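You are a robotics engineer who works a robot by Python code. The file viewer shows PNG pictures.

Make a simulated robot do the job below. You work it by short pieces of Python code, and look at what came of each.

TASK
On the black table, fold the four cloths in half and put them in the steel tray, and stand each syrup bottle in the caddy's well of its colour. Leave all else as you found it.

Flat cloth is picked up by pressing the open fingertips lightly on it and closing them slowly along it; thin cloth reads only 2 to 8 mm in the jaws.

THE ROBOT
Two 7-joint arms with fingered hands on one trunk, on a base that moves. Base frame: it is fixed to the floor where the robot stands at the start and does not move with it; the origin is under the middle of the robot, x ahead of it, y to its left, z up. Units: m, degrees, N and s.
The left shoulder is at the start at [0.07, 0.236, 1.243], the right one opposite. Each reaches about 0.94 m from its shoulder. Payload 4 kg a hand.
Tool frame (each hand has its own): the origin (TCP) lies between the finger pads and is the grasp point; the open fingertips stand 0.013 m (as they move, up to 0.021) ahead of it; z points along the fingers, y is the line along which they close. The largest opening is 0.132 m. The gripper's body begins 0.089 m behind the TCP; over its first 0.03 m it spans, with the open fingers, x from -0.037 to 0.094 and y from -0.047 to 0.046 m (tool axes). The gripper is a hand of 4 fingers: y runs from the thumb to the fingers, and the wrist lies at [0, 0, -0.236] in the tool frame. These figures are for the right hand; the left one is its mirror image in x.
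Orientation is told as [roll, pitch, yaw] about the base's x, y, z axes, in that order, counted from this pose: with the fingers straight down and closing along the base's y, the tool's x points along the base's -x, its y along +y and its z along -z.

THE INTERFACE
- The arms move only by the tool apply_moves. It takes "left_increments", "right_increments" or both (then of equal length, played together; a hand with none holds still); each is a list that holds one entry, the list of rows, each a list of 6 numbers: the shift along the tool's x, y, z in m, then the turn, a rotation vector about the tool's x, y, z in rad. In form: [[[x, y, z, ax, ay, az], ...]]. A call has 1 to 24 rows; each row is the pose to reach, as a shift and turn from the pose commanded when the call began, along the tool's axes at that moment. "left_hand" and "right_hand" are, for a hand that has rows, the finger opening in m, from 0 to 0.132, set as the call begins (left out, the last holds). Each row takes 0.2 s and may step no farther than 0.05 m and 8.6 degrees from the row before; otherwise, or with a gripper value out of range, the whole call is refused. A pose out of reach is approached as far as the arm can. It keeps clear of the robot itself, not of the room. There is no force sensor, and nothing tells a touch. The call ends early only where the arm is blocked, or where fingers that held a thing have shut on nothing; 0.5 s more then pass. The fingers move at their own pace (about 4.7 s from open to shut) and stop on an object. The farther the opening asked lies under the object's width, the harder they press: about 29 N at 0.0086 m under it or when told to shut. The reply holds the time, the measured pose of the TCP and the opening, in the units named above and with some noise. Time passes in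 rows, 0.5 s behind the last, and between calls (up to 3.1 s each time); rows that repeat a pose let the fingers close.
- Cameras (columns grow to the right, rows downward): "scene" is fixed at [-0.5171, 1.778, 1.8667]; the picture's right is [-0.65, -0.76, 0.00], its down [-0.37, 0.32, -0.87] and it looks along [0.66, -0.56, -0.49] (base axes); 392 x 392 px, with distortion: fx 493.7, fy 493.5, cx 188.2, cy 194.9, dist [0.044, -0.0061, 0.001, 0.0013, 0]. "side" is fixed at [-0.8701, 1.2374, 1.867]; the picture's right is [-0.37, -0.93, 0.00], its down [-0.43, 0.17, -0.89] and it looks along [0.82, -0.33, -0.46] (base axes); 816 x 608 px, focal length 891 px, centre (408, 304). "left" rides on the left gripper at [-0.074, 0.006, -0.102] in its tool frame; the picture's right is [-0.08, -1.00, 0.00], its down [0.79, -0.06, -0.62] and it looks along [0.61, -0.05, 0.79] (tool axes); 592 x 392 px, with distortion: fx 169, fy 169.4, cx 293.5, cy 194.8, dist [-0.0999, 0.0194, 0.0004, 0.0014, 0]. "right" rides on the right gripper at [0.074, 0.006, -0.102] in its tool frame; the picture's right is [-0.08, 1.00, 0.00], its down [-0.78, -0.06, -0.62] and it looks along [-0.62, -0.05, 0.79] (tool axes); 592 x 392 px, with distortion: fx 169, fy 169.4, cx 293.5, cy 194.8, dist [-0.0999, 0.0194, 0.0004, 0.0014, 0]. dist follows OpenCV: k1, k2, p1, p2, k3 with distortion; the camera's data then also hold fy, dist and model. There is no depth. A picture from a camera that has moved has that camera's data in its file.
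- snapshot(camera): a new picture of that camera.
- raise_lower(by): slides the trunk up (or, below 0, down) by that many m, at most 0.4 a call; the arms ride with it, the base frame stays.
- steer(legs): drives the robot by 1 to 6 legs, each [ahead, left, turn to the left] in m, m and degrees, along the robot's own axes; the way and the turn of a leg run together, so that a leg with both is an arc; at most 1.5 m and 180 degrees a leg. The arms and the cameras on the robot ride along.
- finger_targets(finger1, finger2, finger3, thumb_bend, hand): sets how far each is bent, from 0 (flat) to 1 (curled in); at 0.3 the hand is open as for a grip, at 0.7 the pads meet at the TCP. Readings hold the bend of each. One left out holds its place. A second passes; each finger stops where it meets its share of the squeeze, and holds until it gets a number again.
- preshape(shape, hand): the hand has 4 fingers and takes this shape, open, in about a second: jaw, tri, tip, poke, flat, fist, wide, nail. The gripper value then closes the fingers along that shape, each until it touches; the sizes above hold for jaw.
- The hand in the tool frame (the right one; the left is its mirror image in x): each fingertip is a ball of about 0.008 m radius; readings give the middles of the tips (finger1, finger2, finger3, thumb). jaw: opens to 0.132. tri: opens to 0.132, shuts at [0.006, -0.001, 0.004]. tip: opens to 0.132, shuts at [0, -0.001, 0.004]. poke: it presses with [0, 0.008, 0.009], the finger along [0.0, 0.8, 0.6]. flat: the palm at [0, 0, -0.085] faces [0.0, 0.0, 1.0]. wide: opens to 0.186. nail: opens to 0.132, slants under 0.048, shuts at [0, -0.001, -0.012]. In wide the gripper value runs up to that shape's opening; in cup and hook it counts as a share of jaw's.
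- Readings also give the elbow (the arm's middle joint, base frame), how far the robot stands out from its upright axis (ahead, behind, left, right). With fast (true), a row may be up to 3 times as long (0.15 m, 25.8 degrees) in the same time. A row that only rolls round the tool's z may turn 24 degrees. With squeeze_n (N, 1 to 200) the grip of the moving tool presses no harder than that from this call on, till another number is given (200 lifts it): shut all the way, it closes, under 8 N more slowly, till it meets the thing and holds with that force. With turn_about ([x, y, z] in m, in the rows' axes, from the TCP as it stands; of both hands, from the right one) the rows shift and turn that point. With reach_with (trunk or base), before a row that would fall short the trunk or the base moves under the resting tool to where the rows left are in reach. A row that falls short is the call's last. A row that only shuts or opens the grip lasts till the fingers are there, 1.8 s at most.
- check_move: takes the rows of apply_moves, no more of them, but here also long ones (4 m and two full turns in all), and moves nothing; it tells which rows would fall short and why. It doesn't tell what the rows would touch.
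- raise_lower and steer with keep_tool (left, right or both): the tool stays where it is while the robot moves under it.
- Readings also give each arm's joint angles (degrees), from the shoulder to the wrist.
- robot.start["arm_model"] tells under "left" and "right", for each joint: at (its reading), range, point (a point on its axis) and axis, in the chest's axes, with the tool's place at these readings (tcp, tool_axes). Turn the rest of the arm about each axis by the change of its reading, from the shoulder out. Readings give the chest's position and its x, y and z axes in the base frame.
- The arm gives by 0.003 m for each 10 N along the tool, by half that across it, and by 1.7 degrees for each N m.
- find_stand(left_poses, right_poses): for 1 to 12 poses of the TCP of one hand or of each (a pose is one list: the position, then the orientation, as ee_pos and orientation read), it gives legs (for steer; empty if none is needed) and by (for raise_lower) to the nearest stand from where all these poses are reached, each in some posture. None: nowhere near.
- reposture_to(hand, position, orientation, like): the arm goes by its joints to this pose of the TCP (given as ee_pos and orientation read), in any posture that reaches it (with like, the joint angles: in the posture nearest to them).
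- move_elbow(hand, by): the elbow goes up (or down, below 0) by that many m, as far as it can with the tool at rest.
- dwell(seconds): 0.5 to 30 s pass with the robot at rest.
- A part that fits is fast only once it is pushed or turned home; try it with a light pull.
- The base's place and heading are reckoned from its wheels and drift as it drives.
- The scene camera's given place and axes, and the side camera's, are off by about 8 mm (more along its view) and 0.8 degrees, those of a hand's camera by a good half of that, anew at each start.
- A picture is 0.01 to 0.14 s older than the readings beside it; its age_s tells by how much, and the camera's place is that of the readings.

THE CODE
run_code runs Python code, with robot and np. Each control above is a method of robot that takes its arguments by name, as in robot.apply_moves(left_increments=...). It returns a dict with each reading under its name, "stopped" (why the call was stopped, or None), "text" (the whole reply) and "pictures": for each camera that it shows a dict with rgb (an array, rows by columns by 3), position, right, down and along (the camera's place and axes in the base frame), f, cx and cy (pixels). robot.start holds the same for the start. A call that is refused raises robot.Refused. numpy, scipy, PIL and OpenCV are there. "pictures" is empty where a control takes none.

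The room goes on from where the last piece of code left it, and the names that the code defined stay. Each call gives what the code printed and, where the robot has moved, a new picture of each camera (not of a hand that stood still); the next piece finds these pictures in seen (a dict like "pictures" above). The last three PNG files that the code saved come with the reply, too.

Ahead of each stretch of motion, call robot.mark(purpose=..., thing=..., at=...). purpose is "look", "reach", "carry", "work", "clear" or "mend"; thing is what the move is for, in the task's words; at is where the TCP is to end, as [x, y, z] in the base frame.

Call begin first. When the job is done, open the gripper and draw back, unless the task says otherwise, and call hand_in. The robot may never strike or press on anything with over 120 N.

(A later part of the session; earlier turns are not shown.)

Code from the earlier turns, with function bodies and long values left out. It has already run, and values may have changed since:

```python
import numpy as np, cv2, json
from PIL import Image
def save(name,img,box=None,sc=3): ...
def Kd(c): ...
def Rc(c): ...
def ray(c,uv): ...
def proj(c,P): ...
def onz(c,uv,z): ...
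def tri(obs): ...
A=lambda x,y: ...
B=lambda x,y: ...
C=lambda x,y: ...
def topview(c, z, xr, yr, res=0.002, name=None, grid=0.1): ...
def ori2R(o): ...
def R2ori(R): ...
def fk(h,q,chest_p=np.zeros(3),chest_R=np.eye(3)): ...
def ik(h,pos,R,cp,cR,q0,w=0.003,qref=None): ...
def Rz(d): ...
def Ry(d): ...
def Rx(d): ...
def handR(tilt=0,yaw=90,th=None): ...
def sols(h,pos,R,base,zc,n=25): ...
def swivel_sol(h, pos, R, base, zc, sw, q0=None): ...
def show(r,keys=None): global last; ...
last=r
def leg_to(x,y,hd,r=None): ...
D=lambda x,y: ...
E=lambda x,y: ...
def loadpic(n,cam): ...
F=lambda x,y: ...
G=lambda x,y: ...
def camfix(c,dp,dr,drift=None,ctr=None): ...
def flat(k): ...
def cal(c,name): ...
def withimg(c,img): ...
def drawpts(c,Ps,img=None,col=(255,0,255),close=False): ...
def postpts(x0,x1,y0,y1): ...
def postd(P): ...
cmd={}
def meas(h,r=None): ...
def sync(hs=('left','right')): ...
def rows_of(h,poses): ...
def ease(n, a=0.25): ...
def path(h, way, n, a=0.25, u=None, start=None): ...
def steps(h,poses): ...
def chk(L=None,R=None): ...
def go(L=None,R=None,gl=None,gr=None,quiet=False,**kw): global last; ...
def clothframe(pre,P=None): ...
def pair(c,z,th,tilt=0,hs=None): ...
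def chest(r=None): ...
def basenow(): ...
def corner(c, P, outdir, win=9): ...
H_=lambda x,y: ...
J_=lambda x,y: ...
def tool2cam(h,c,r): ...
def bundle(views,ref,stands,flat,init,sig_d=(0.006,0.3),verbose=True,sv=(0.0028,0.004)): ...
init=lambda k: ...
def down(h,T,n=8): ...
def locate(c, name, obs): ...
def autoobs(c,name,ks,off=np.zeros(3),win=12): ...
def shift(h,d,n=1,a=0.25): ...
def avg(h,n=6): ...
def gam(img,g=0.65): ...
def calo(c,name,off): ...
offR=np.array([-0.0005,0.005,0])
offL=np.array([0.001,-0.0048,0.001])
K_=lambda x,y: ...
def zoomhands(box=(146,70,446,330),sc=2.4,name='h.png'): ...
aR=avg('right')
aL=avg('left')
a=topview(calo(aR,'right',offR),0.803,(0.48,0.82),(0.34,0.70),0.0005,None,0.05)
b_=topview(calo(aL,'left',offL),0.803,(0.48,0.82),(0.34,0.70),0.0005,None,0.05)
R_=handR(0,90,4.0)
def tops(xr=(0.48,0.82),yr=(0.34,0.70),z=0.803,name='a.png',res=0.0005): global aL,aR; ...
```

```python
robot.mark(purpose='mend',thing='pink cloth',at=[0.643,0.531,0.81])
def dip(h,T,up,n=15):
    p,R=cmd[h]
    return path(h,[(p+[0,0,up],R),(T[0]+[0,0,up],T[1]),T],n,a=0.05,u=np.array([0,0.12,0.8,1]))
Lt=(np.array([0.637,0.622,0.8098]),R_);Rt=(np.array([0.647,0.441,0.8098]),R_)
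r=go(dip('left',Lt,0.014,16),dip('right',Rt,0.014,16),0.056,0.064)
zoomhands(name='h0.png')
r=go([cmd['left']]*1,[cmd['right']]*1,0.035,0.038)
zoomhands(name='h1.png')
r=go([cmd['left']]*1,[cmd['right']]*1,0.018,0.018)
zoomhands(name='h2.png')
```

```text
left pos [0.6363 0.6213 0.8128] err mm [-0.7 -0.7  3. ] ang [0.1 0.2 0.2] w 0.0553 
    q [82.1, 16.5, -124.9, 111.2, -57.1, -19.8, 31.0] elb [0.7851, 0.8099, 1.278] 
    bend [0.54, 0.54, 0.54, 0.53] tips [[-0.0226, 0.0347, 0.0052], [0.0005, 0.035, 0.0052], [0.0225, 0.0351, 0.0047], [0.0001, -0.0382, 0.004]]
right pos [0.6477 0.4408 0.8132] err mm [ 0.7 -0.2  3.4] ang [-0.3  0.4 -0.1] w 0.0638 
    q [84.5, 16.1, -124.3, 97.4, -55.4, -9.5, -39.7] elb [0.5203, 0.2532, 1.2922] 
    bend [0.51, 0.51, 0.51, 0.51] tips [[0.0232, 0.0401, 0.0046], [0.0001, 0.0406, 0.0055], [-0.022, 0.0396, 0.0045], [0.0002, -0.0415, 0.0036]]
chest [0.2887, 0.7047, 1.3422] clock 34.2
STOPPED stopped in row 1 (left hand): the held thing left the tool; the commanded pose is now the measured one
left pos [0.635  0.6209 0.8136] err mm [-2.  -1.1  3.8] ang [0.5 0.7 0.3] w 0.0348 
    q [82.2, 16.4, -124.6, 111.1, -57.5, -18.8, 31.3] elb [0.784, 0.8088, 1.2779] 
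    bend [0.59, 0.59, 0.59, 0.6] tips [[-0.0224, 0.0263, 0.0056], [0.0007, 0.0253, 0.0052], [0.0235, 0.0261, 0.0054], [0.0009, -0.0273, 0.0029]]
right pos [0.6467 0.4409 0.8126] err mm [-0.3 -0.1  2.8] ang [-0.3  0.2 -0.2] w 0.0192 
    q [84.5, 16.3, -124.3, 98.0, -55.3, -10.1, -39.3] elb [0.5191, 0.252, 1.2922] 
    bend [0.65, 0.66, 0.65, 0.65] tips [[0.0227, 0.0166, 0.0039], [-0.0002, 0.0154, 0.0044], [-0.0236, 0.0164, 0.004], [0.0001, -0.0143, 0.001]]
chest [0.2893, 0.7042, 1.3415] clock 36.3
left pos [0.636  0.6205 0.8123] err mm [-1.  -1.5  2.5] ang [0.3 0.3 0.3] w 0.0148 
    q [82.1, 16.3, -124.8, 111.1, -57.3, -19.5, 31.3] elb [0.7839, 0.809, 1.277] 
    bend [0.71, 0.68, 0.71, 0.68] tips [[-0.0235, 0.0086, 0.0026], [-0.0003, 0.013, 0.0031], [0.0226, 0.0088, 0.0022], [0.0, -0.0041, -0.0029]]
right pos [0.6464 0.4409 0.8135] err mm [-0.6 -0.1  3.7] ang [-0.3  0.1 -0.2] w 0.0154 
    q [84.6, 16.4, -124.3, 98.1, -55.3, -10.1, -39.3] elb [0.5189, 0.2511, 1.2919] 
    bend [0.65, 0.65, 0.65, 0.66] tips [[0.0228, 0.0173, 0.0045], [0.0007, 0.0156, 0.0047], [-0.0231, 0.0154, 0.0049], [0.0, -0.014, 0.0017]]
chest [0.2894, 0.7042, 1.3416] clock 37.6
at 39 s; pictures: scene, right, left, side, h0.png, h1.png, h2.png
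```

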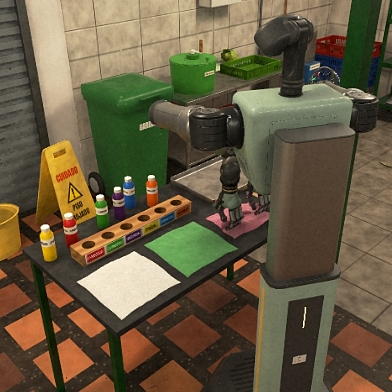

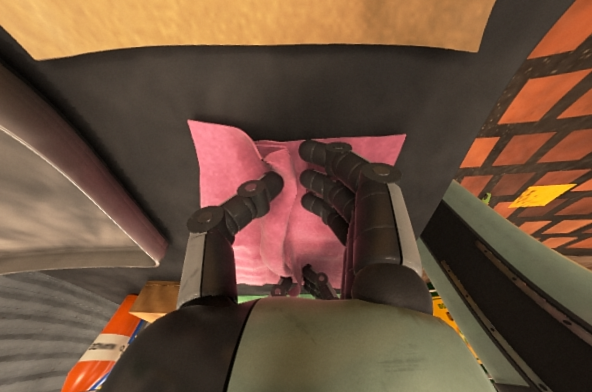

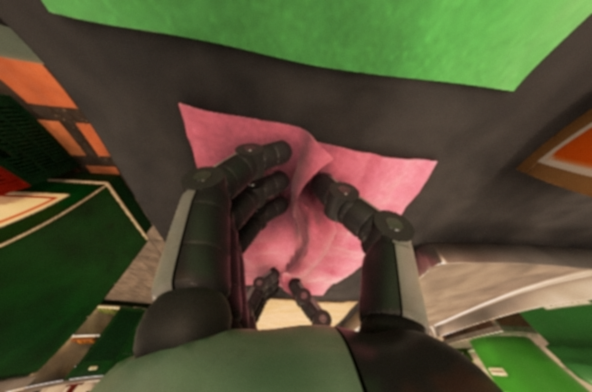

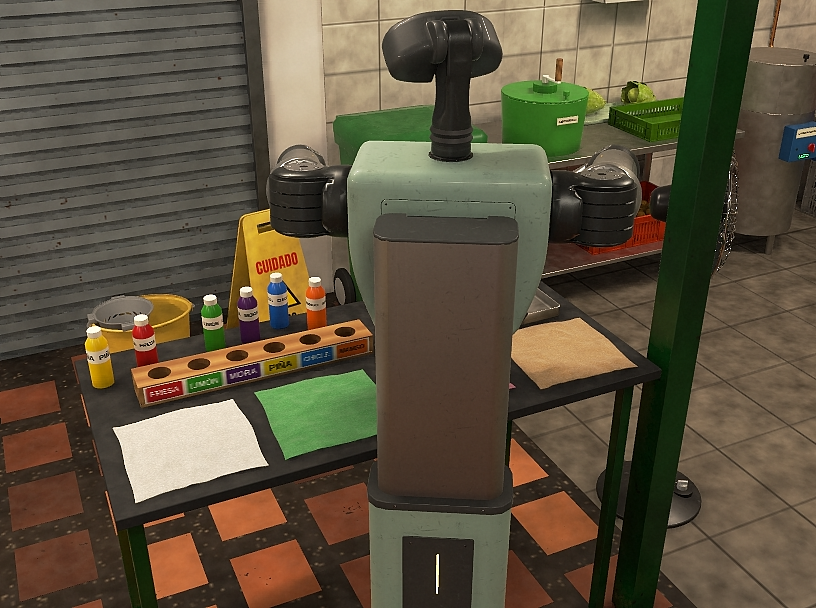

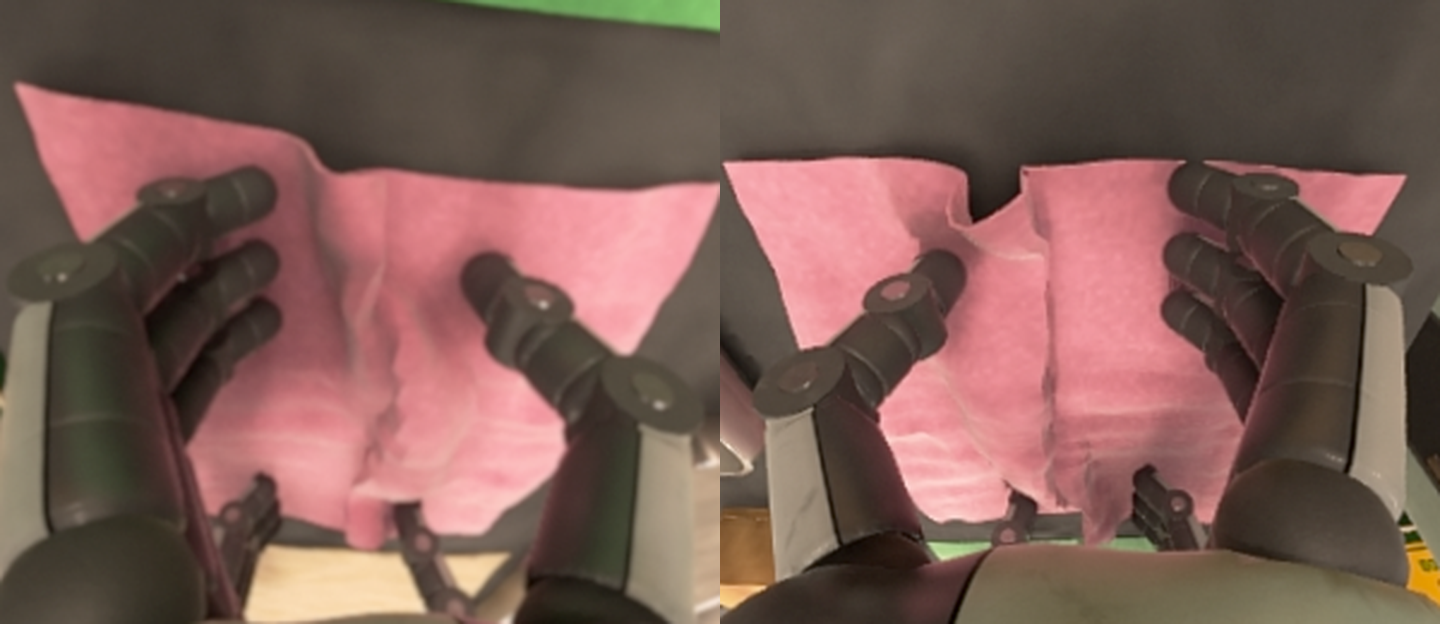

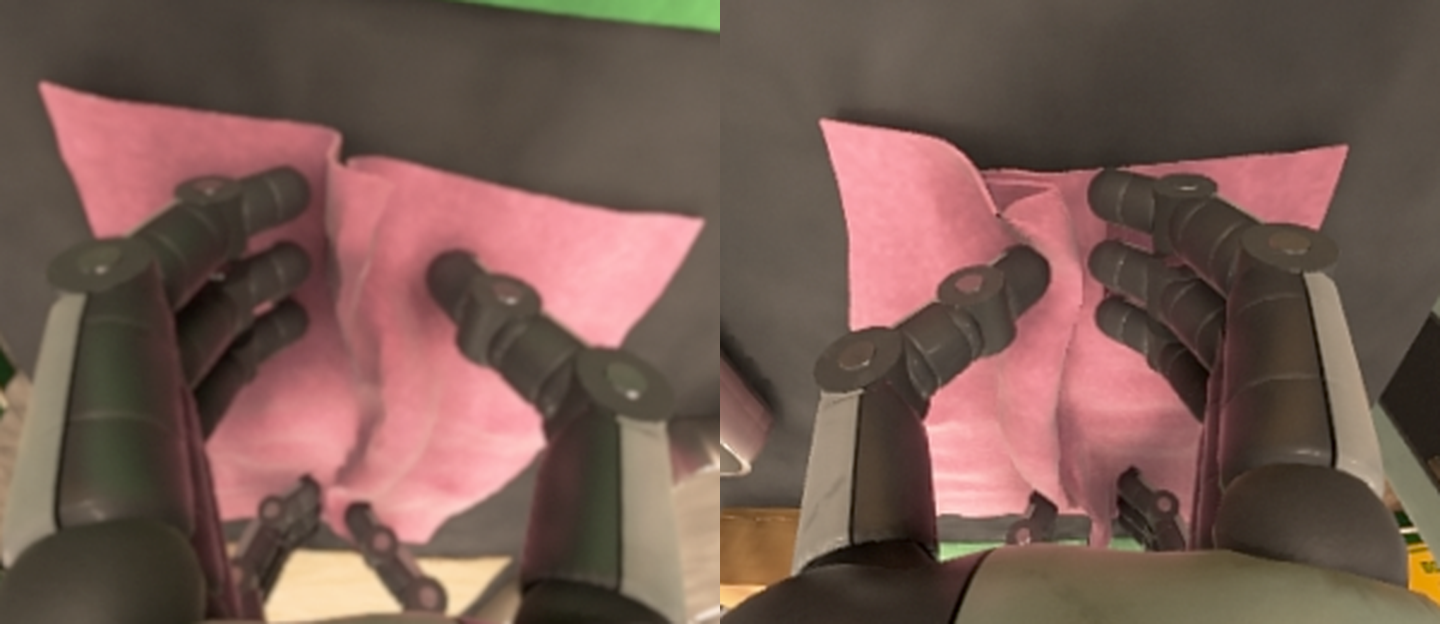

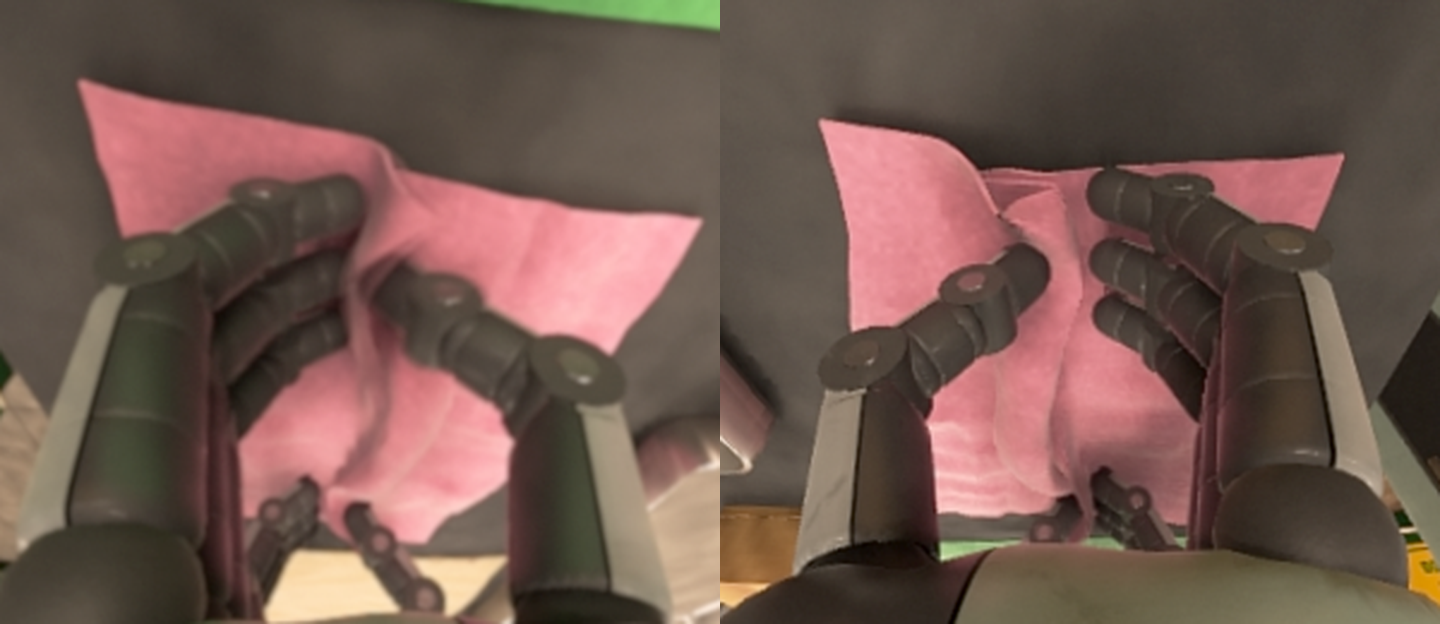

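```python
def cmdpose():
    z=[[[0,0,0,0,0,0]]]
    r=robot.check_move(left_increments=z,right_increments=z);out={}
    for h in('left','right'):
        T=np.array(r[h+' fingertips at the last pose, as now bent (base frame)']);t=np.array(last[h+'_fingertips']);R=meas(h)[1]
        out[h]=(T-t@R.T).mean(0)
    return out
print(cmdpose(),cmd['left'][0],cmd['right'][0])
aR=avg('right',2)
save('a.png',gam(aR['rgb'],0.9),(210,110,370,310),6)
tops(name='b.png')
```

```text
{'left': array([0.6353, 0.6207, 0.8085]), 'right': array([0.6476, 0.4412, 0.8117])} [0.637  0.622  0.8098] [0.647  0.441  0.8098]
at 39 s; pictures: scene, side, a.png, b.png
```

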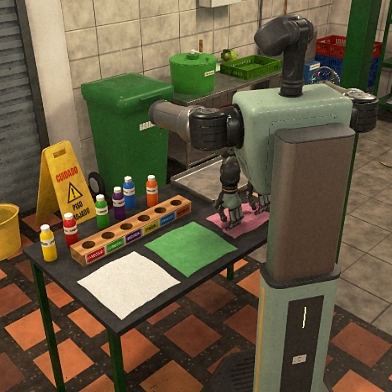

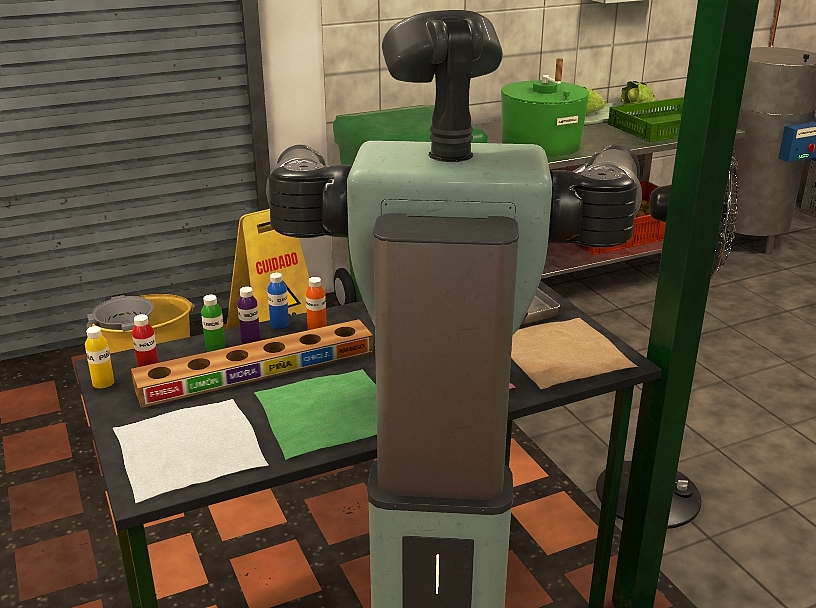

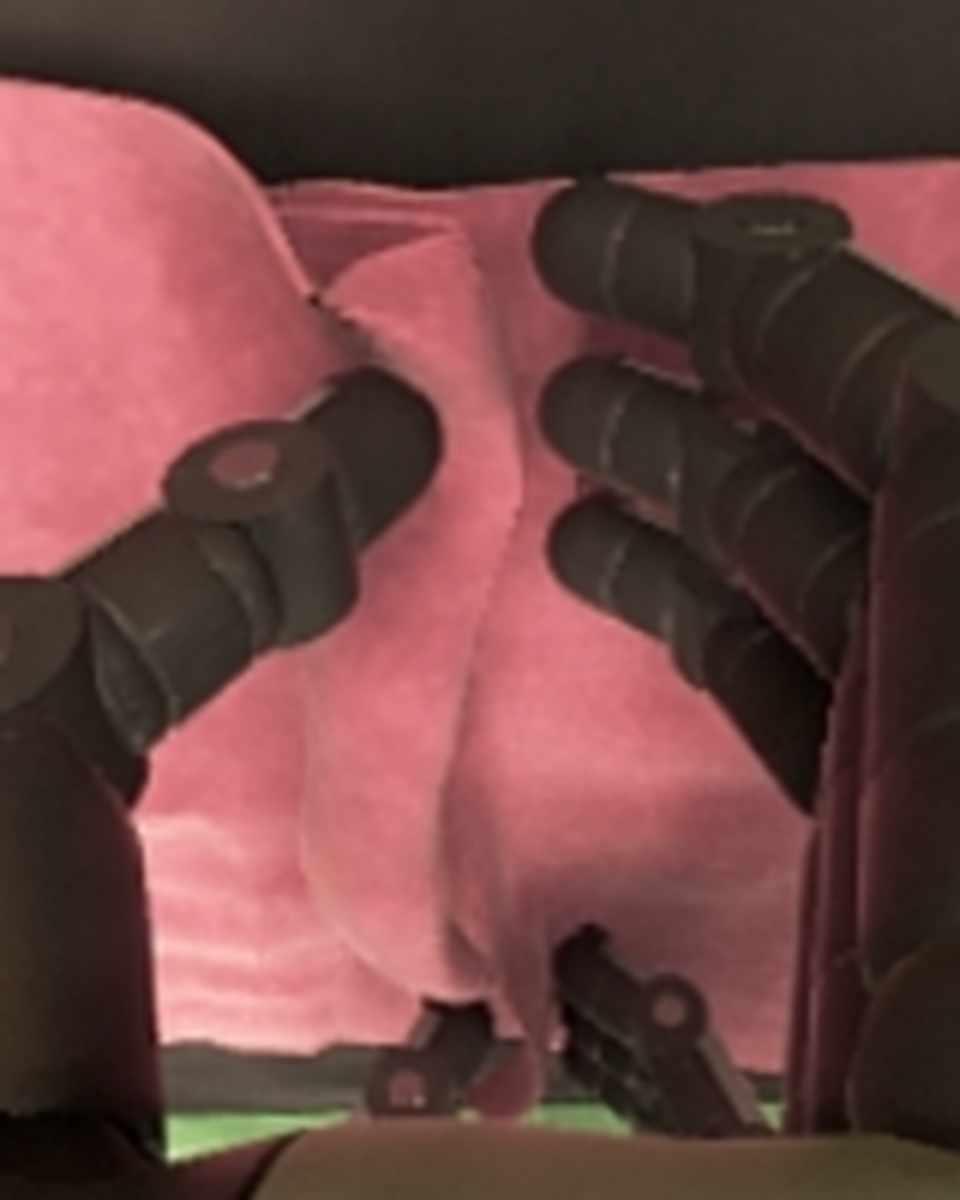

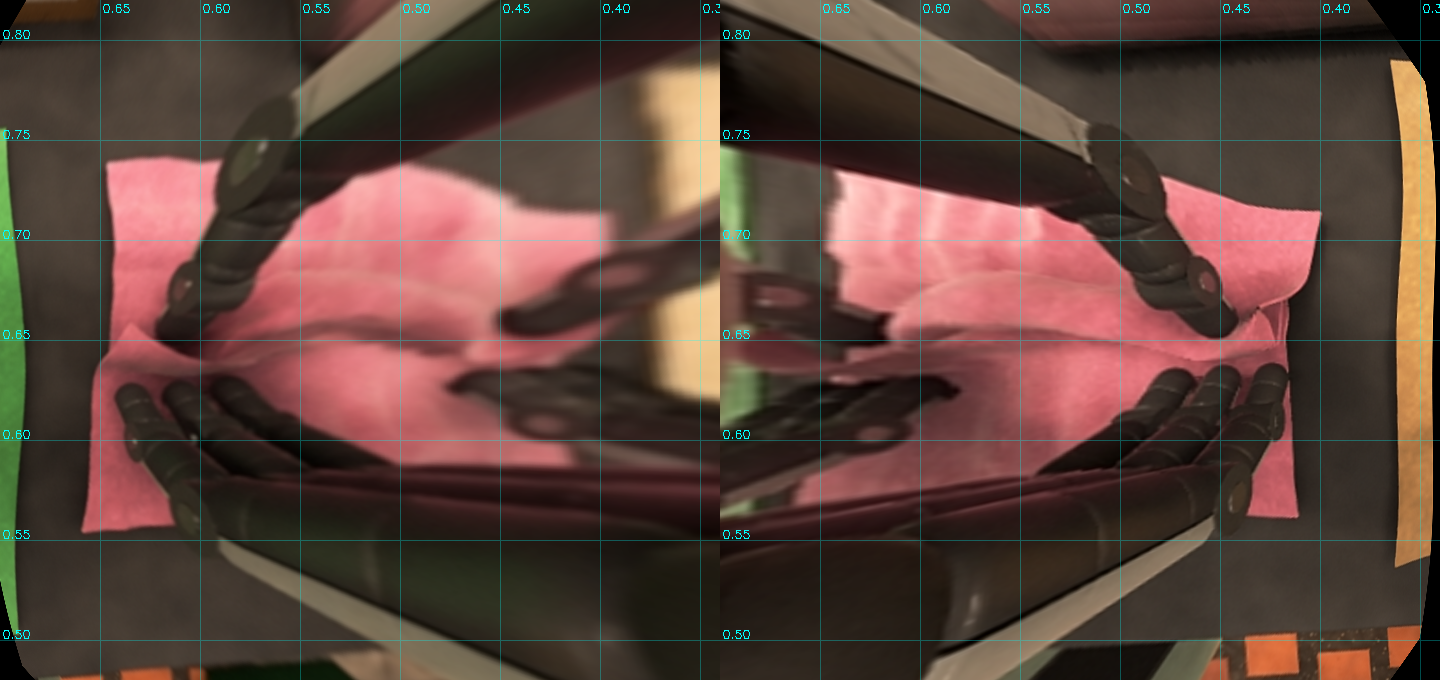

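```python
def csync(hs=('left','right')):
    cpz=cmdpose()
    for h in hs: cmd[h]=(cpz[h],meas(h)[1])
cmd['left']=(np.array([0.6353,0.6207,0.8090]),meas('left')[1]);cmd['right']=(np.array([0.6473,0.4411,0.8113]),R_)
Rd=handR(-1.5,90,4.0)
robot.mark(purpose='mend',thing='pink cloth',at=[0.647,0.441,0.809])
Rr=path('right',[(np.array([0.6473,0.4411,0.8095]),Rd)],2)
Rr+=path('right',[(np.array([0.649,0.4411,0.8080]),handR(-0.8,90,4.0))],15,start=Rr[-1])
r=go(None,Rr,None,0.105)
zoomhands(box=(96,50,496,330),sc=1.8);tops()
```

```text
right pos [0.6497 0.4424 0.8133] err mm [0.7 1.3 5.3] ang [-0.1  0.2 -0.1] w 0.091 
    q [84.5, 15.6, -124.1, 96.5, -55.8, -8.5, -39.8] elb [0.522, 0.2553, 1.2918] 
    bend [0.42, 0.42, 0.43, 0.42] tips [[0.0234, 0.0532, 0.0048], [-0.0005, 0.0551, 0.0051], [-0.0233, 0.0516, 0.0056], [0.0002, -0.0549, 0.0022]]
chest [0.289, 0.7046, 1.3417] clock 42.2
at 42 s; pictures: scene, right, side, h.png, a.png
```

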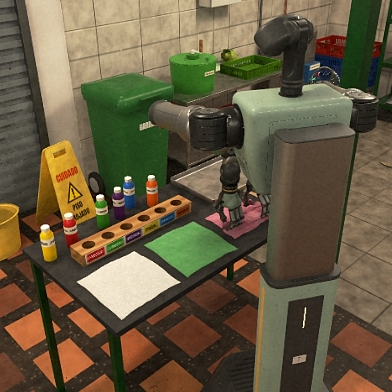

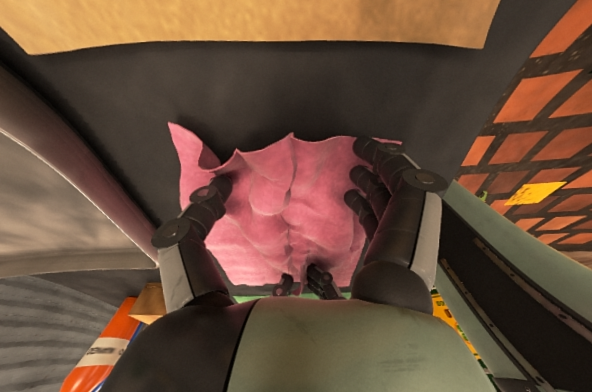

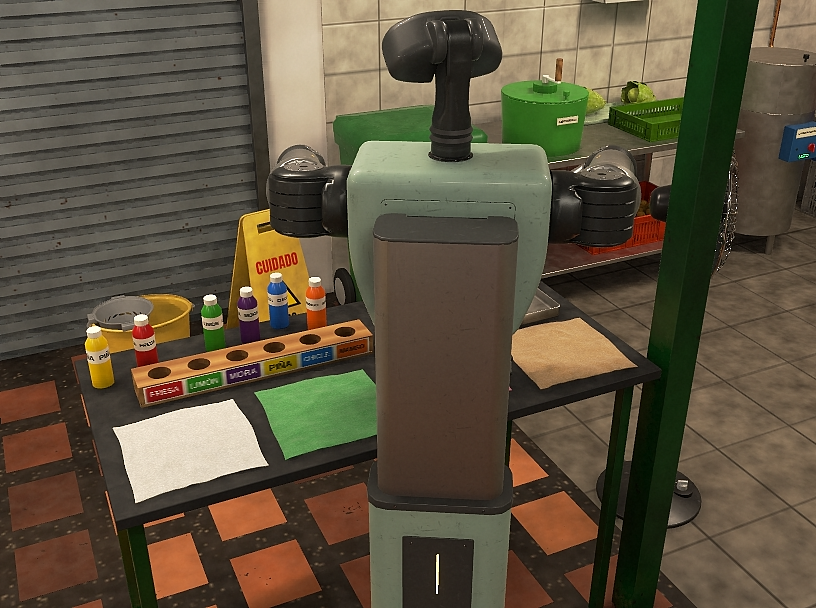

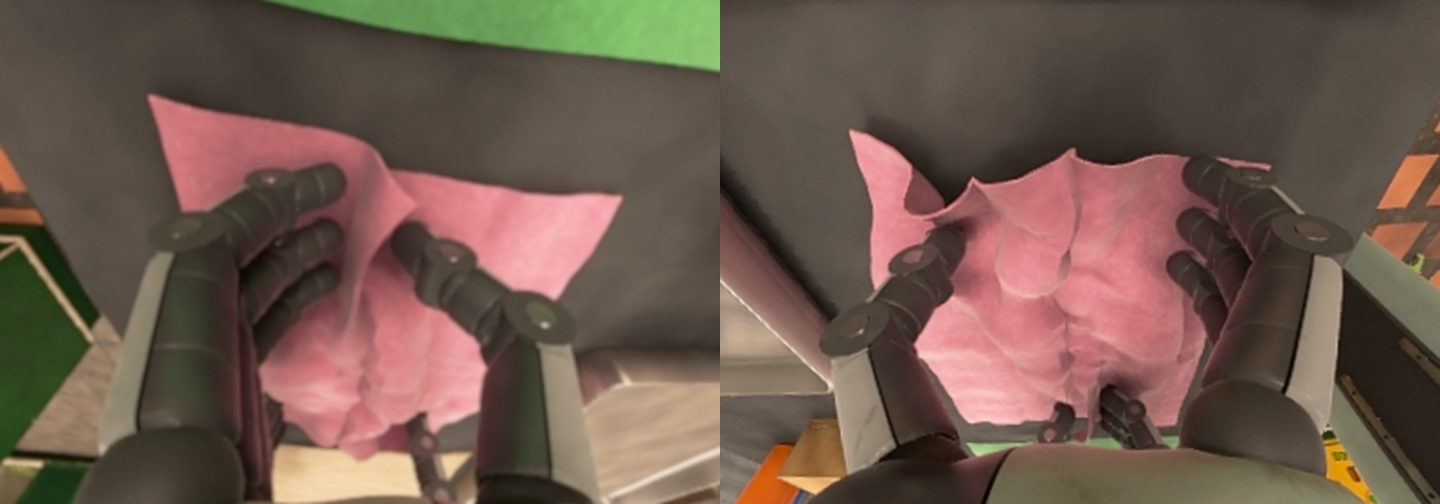

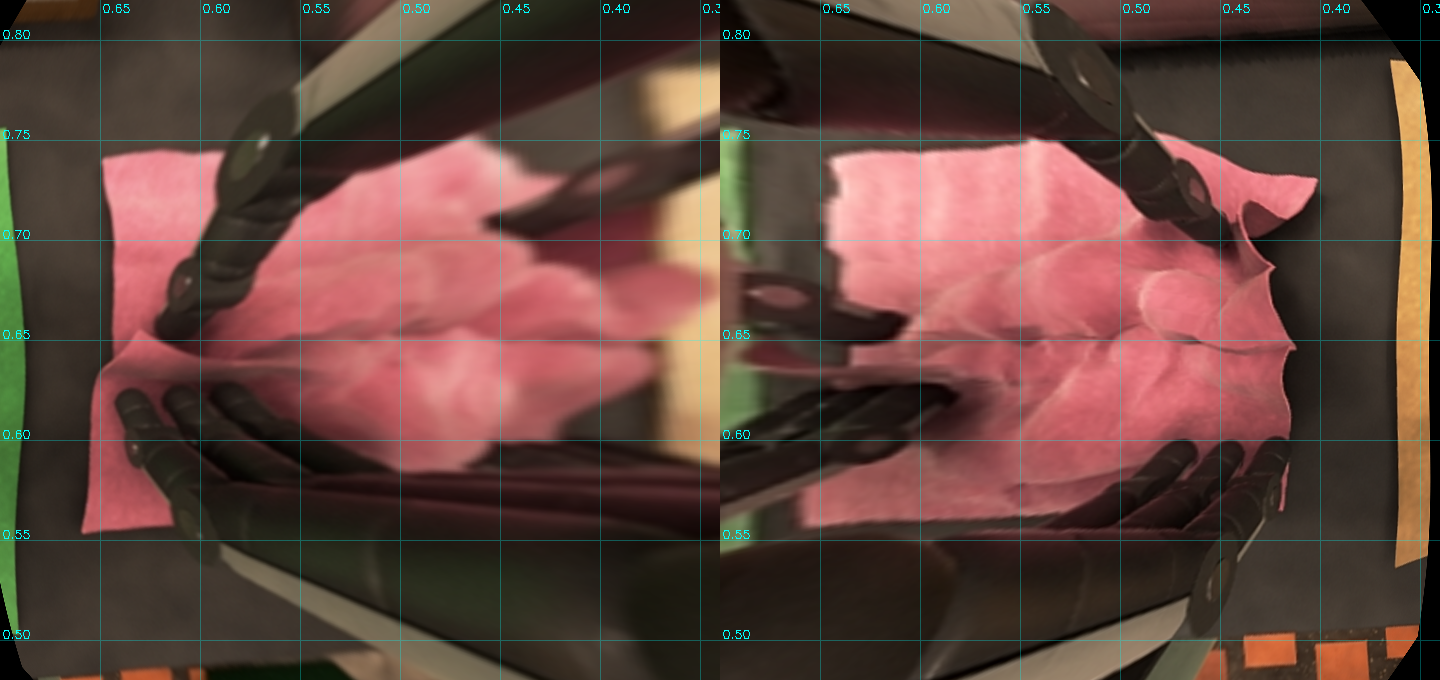

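```python
robot.mark(purpose='mend',thing='pink cloth',at=[0.648,0.441,0.81])
Rr=path('right',[(np.array([0.648,0.4411,0.8100]),handR(-1.5,90,4.0))],7)
r=go(None,Rr,None,0.055)
zoomhands(box=(146,70,446,330),name='h1.png')
```

```text
right pos [0.6449 0.4416 0.8136] err mm [-3.1  0.5  3.6] ang [-0.2  0.6 -0. ] w 0.0321 
    q [84.5, 15.4, -124.1, 96.3, -56.6, -7.5, -39.7] elb [0.523, 0.2561, 1.292] 
    bend [0.6, 0.56, 0.62, 0.62] tips [[0.0233, 0.0243, 0.005], [0.0005, 0.031, 0.0059], [-0.0232, 0.022, 0.0052], [-0.0004, -0.0224, 0.0025]]
chest [0.2884, 0.7047, 1.3416] clock 44.3
at 44 s; pictures: scene, right, side, h1.png
```

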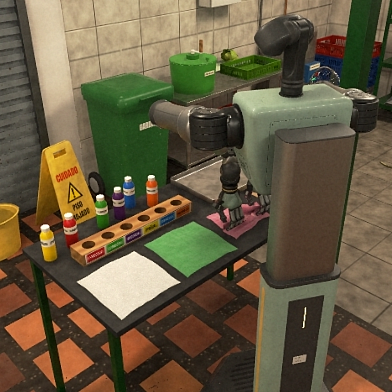

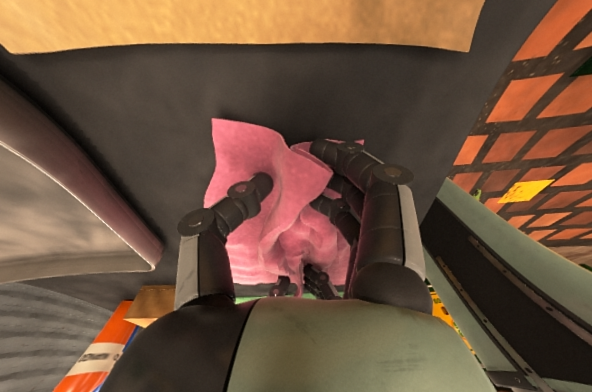

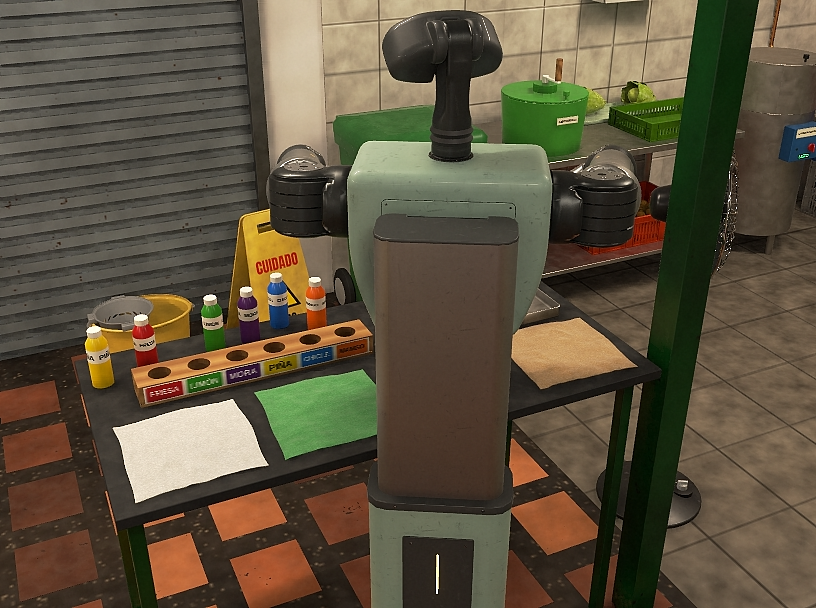

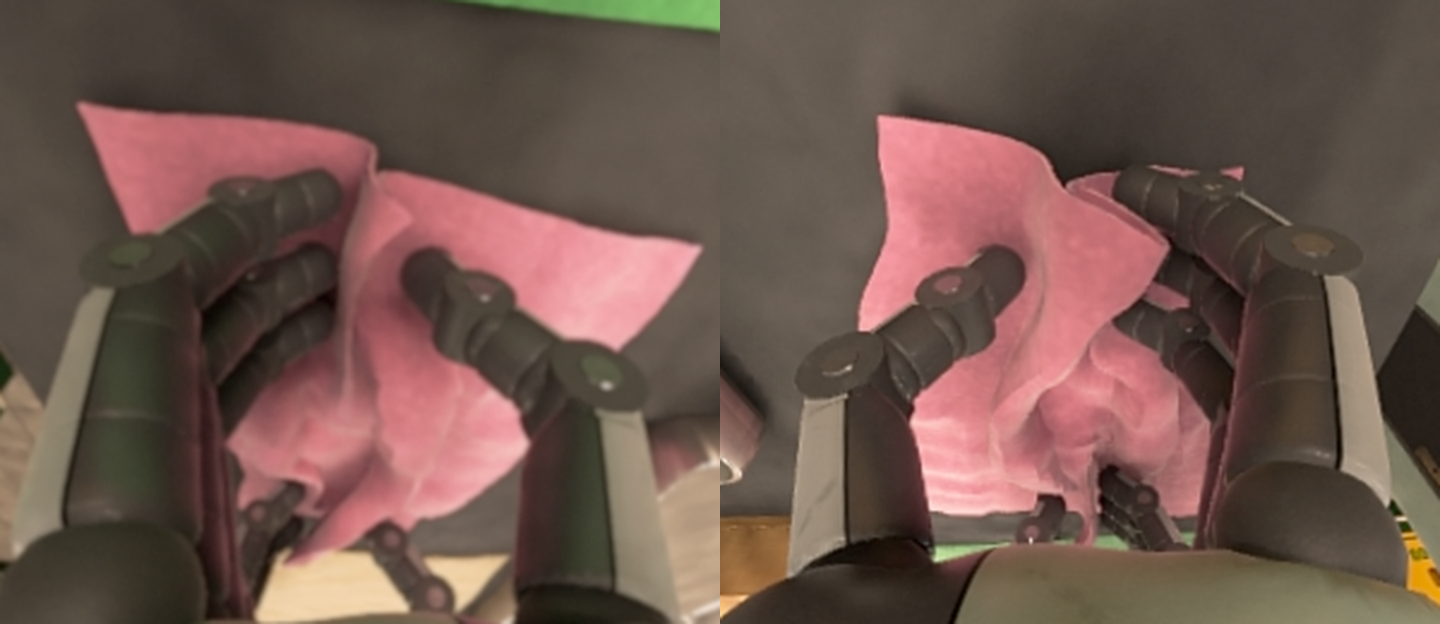

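```python
print(last['left_grip_width'],last['left_fingertips'])
robot.mark(purpose='mend',thing='pink cloth',at=[0.641,0.531,0.814])
L=path('left',[(np.array([0.636,0.621,0.8135]),R_)],3);L+=[L[-1]]*7
R=path('right',[(np.array([0.646,0.4411,0.8138]),R_)],3);R+=[R[-1]]*7
r=go(L,R,0.0,0.0,squeeze_n=6)
zoomhands(name='h1.png')
```

```text
0.0177 [[-0.0234, 0.017, 0.0052], [-0.0002, 0.0171, 0.0048], [0.0232, 0.0174, 0.0045], [0.0001, -0.0191, 0.0043]]
left pos [0.6365 0.6212 0.8172] err mm [0.5 0.2 3.7] ang [-0.   0.1  0.3] w 0.0 
    q [82.6, 16.7, -124.6, 112.1, -57.7, -19.9, 31.9] elb [0.7851, 0.811, 1.28] 
    bend [0.73, 0.69, 0.72, 0.7] tips [[-0.023, -0.0001, 0.0053], [0.0004, 0.0086, 0.0071], [0.0232, 0.0011, 0.0049], [-0.0002, -0.0091, 0.0055]]
right pos [0.6457 0.441  0.815 ] err mm [-0.3 -0.1  1.2] ang [-0.2  0.2 -0.3] w 0.0 
    q [84.7, 16.7, -124.1, 98.5, -55.5, -10.1, -39.1] elb [0.5181, 0.2499, 1.293] 
    bend [0.72, 0.59, 0.69, 0.7] tips [[0.0233, 0.0023, 0.0049], [-0.0005, 0.0267, 0.0047], [-0.0231, 0.0105, 0.0055], [0.0001, -0.0039, 0.0024]]
chest [0.2897, 0.704, 1.3416] clock 46.8
at 47 s; pictures: scene, right, left, side, h1.png
```

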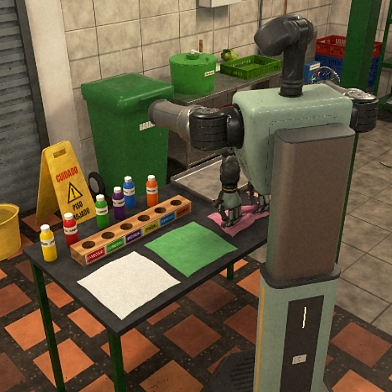

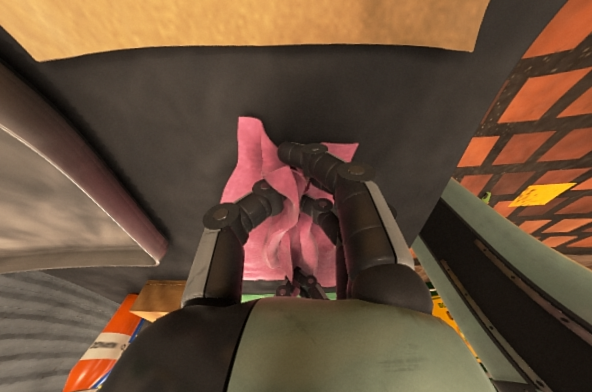

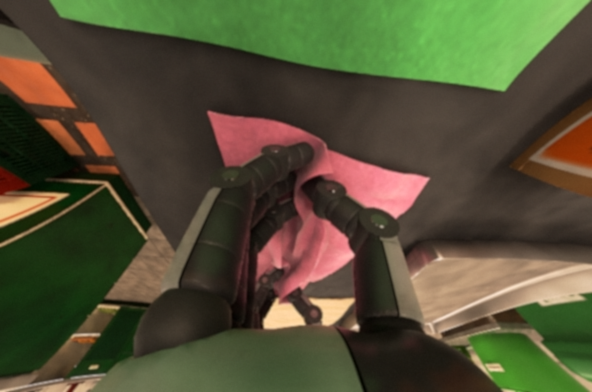

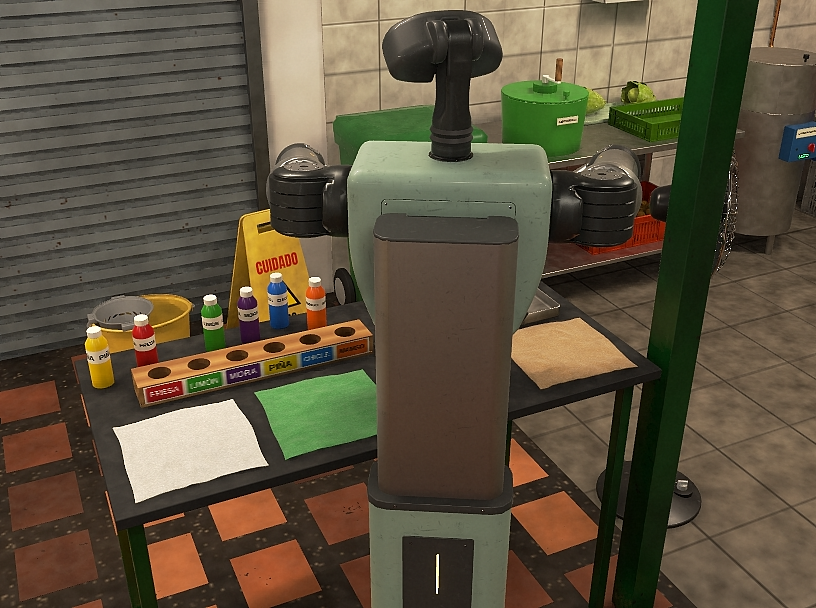

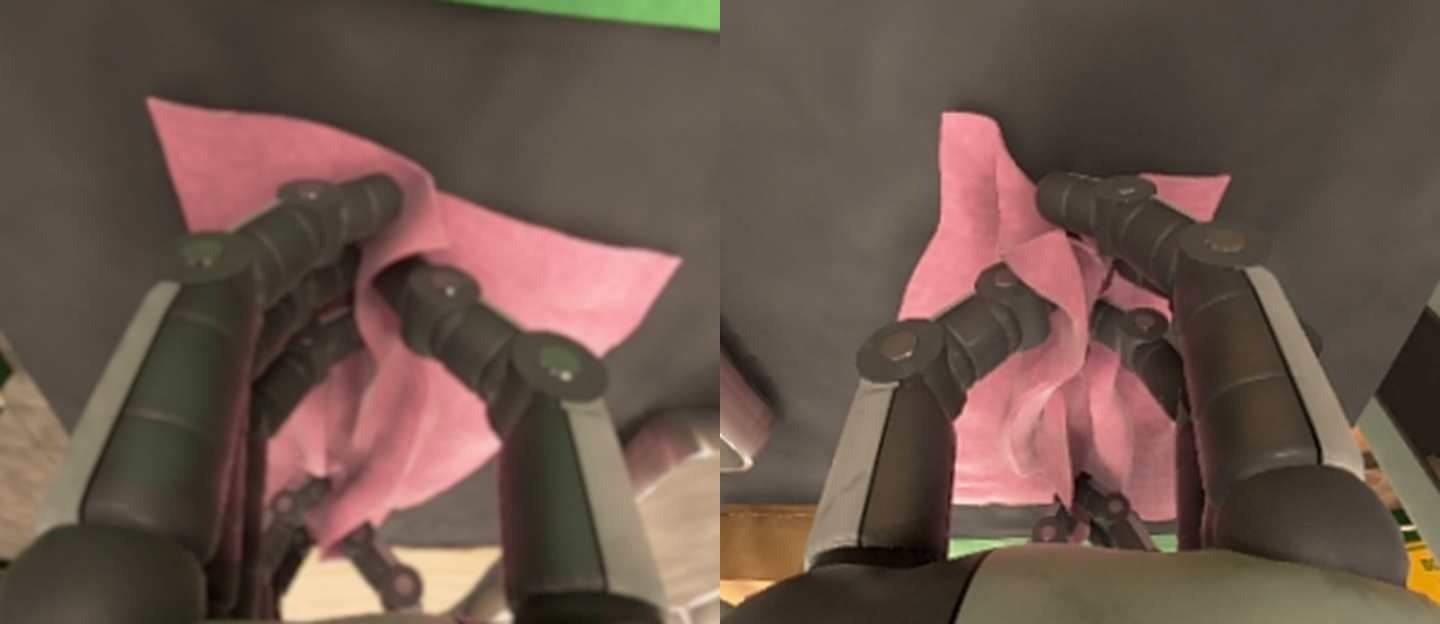

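```python
robot.mark(purpose='work',thing='pink cloth',at=[0.641,0.531,0.865])
def lift(h,dz,n):
    p,R=cmd[h];s=(np.arange(1,n+1)/n)**1.7
    return [(p+[0,0,dz*k],R) for k in s]
r=go(lift('left',0.047,8),lift('right',0.05,8))
zoomhands(name='h1.png')
save('c.png',avg('scene',2)['rgb'],(175,150,295,260),7)
```

```text
left pos [0.6367 0.6216 0.864 ] err mm [0.7 0.6 3.5] ang [0.1 0.1 0.3] w 0.0 
    q [87.5, 18.3, -121.1, 118.3, -62.3, -16.7, 36.5] elb [0.7911, 0.8172, 1.3111] 
    bend [0.73, 0.69, 0.72, 0.7] tips [[-0.023, -0.0001, 0.0053], [0.0004, 0.0086, 0.0071], [0.0232, 0.0011, 0.0049], [-0.0002, -0.0091, 0.0055]]
right pos [0.6452 0.441  0.8644] err mm [-0.8 -0.1  0.6] ang [-0.1  0.1 -0.4] w 0.0 
    q [89.7, 18.9, -121.0, 104.7, -59.9, -8.0, -35.5] elb [0.513, 0.2391, 1.324] 
    bend [0.73, 0.61, 0.71, 0.7] tips [[0.0218, 0.0014, 0.0032], [0.0005, 0.0232, 0.0051], [-0.0234, 0.0051, 0.0054], [0.0002, -0.002, 0.0026]]
chest [0.2898, 0.7039, 1.3416] clock 49.1
at 49 s; pictures: scene, right, left, side, h1.png, c.png
```

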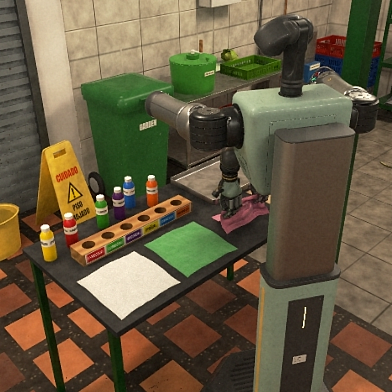

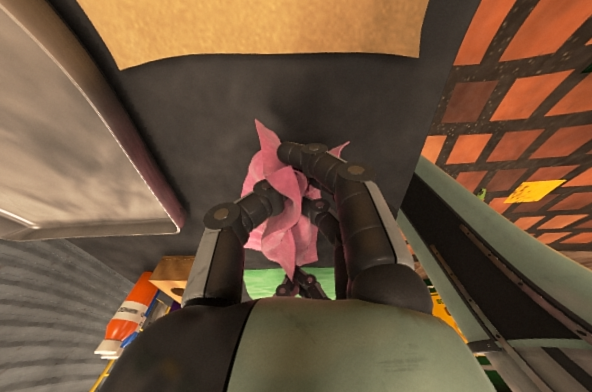

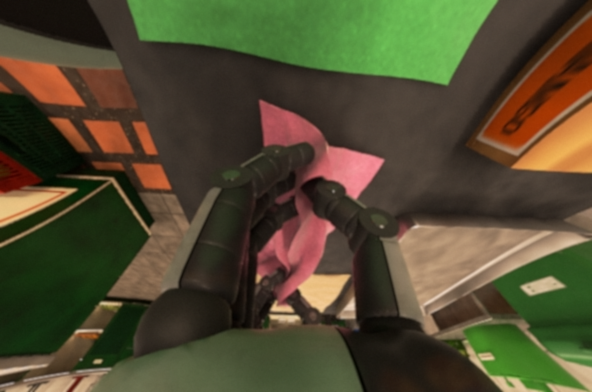

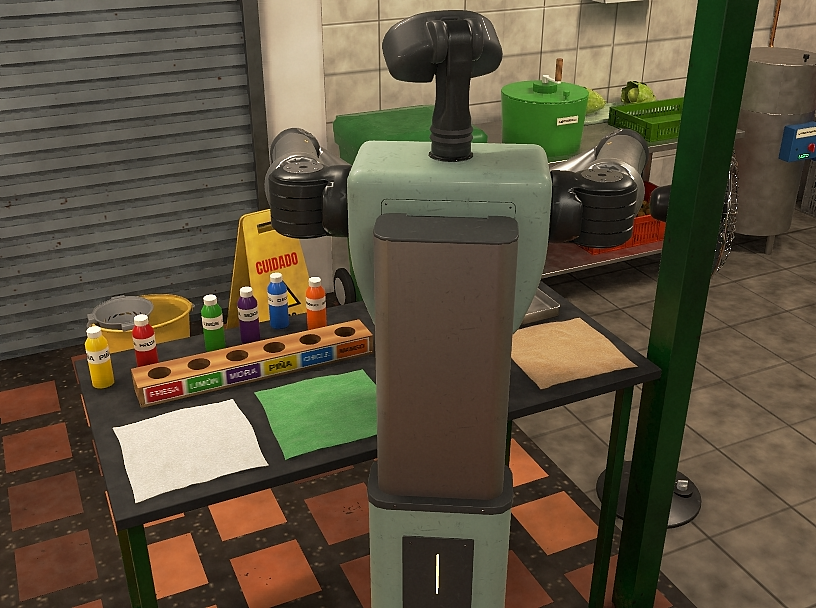

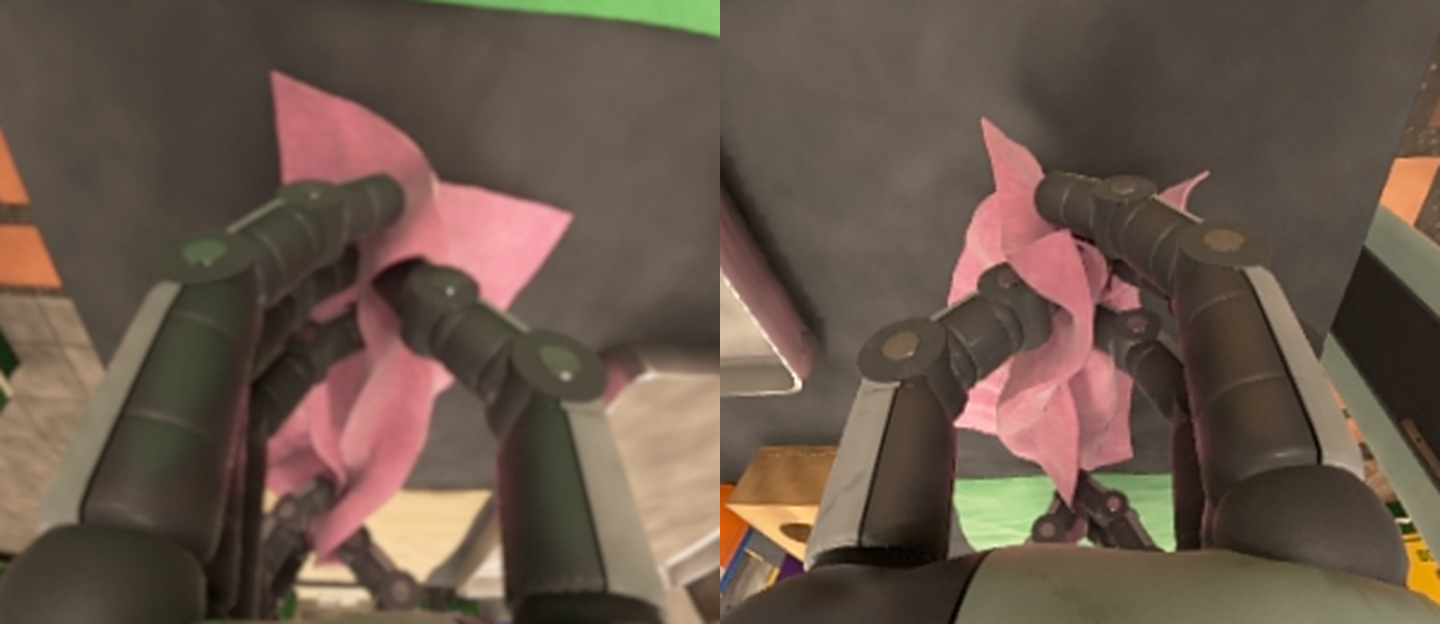

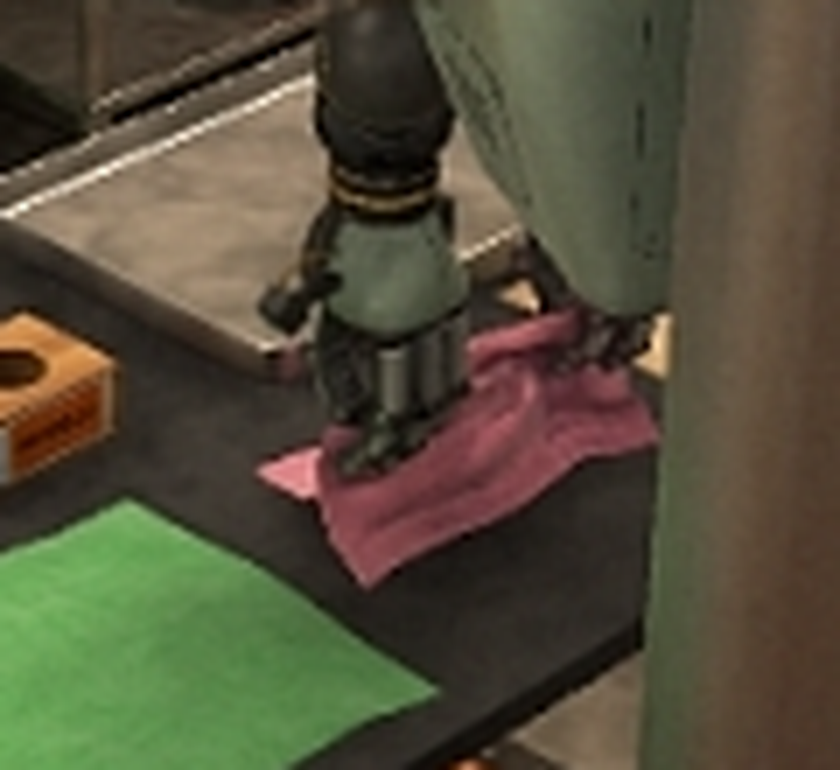

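```python
sync()
robot.mark(purpose='carry',thing='pink cloth',at=[0.70,0.50,0.945])
HS=0.092
Lp,Rp=pair((0.70,0.505),0.945,3.5)
L=path('left',[(cmd['left'][0]+[0.005,0,0.05],R_),Lp],8);R=path('right',[(cmd['right'][0]+[0.005,0,0.05],R_),Rp],8)
r=go(L,R)
zoomhands(name='h1.png')
save('c.png',avg('scene',2)['rgb'],(165,130,285,240),7)
```

```text
left pos [0.6942 0.5956 0.9456] err mm [-0.2 -1.2  0.6] ang [-0.4 -0.  -0.3] w 0.0 
    q [98.0, 21.7, -115.1, 116.8, -66.6, -3.6, 31.7] elb [0.7939, 0.8359, 1.3741] 
    bend [0.73, 0.69, 0.72, 0.7] tips [[-0.023, -0.0001, 0.0053], [0.0004, 0.0086, 0.0071], [0.0232, 0.0011, 0.0049], [-0.0002, -0.0091, 0.0055]]
right pos [0.7068 0.4134 0.9449] err mm [ 1.2  0.2 -0.1] ang [-0.2 -0.   0.2] w 0.0 
    q [98.7, 18.7, -117.0, 98.7, -65.0, 4.3, -40.4] elb [0.513, 0.2409, 1.3779] 
    bend [0.73, 0.61, 0.71, 0.7] tips [[0.0218, 0.0014, 0.0032], [0.0005, 0.0232, 0.0051], [-0.0234, 0.0051, 0.0054], [0.0, -0.0022, 0.0025]]
chest [0.2907, 0.7036, 1.3401] clock 51.2
at 52 s; pictures: scene, right, left, side, h1.png, c.png
```

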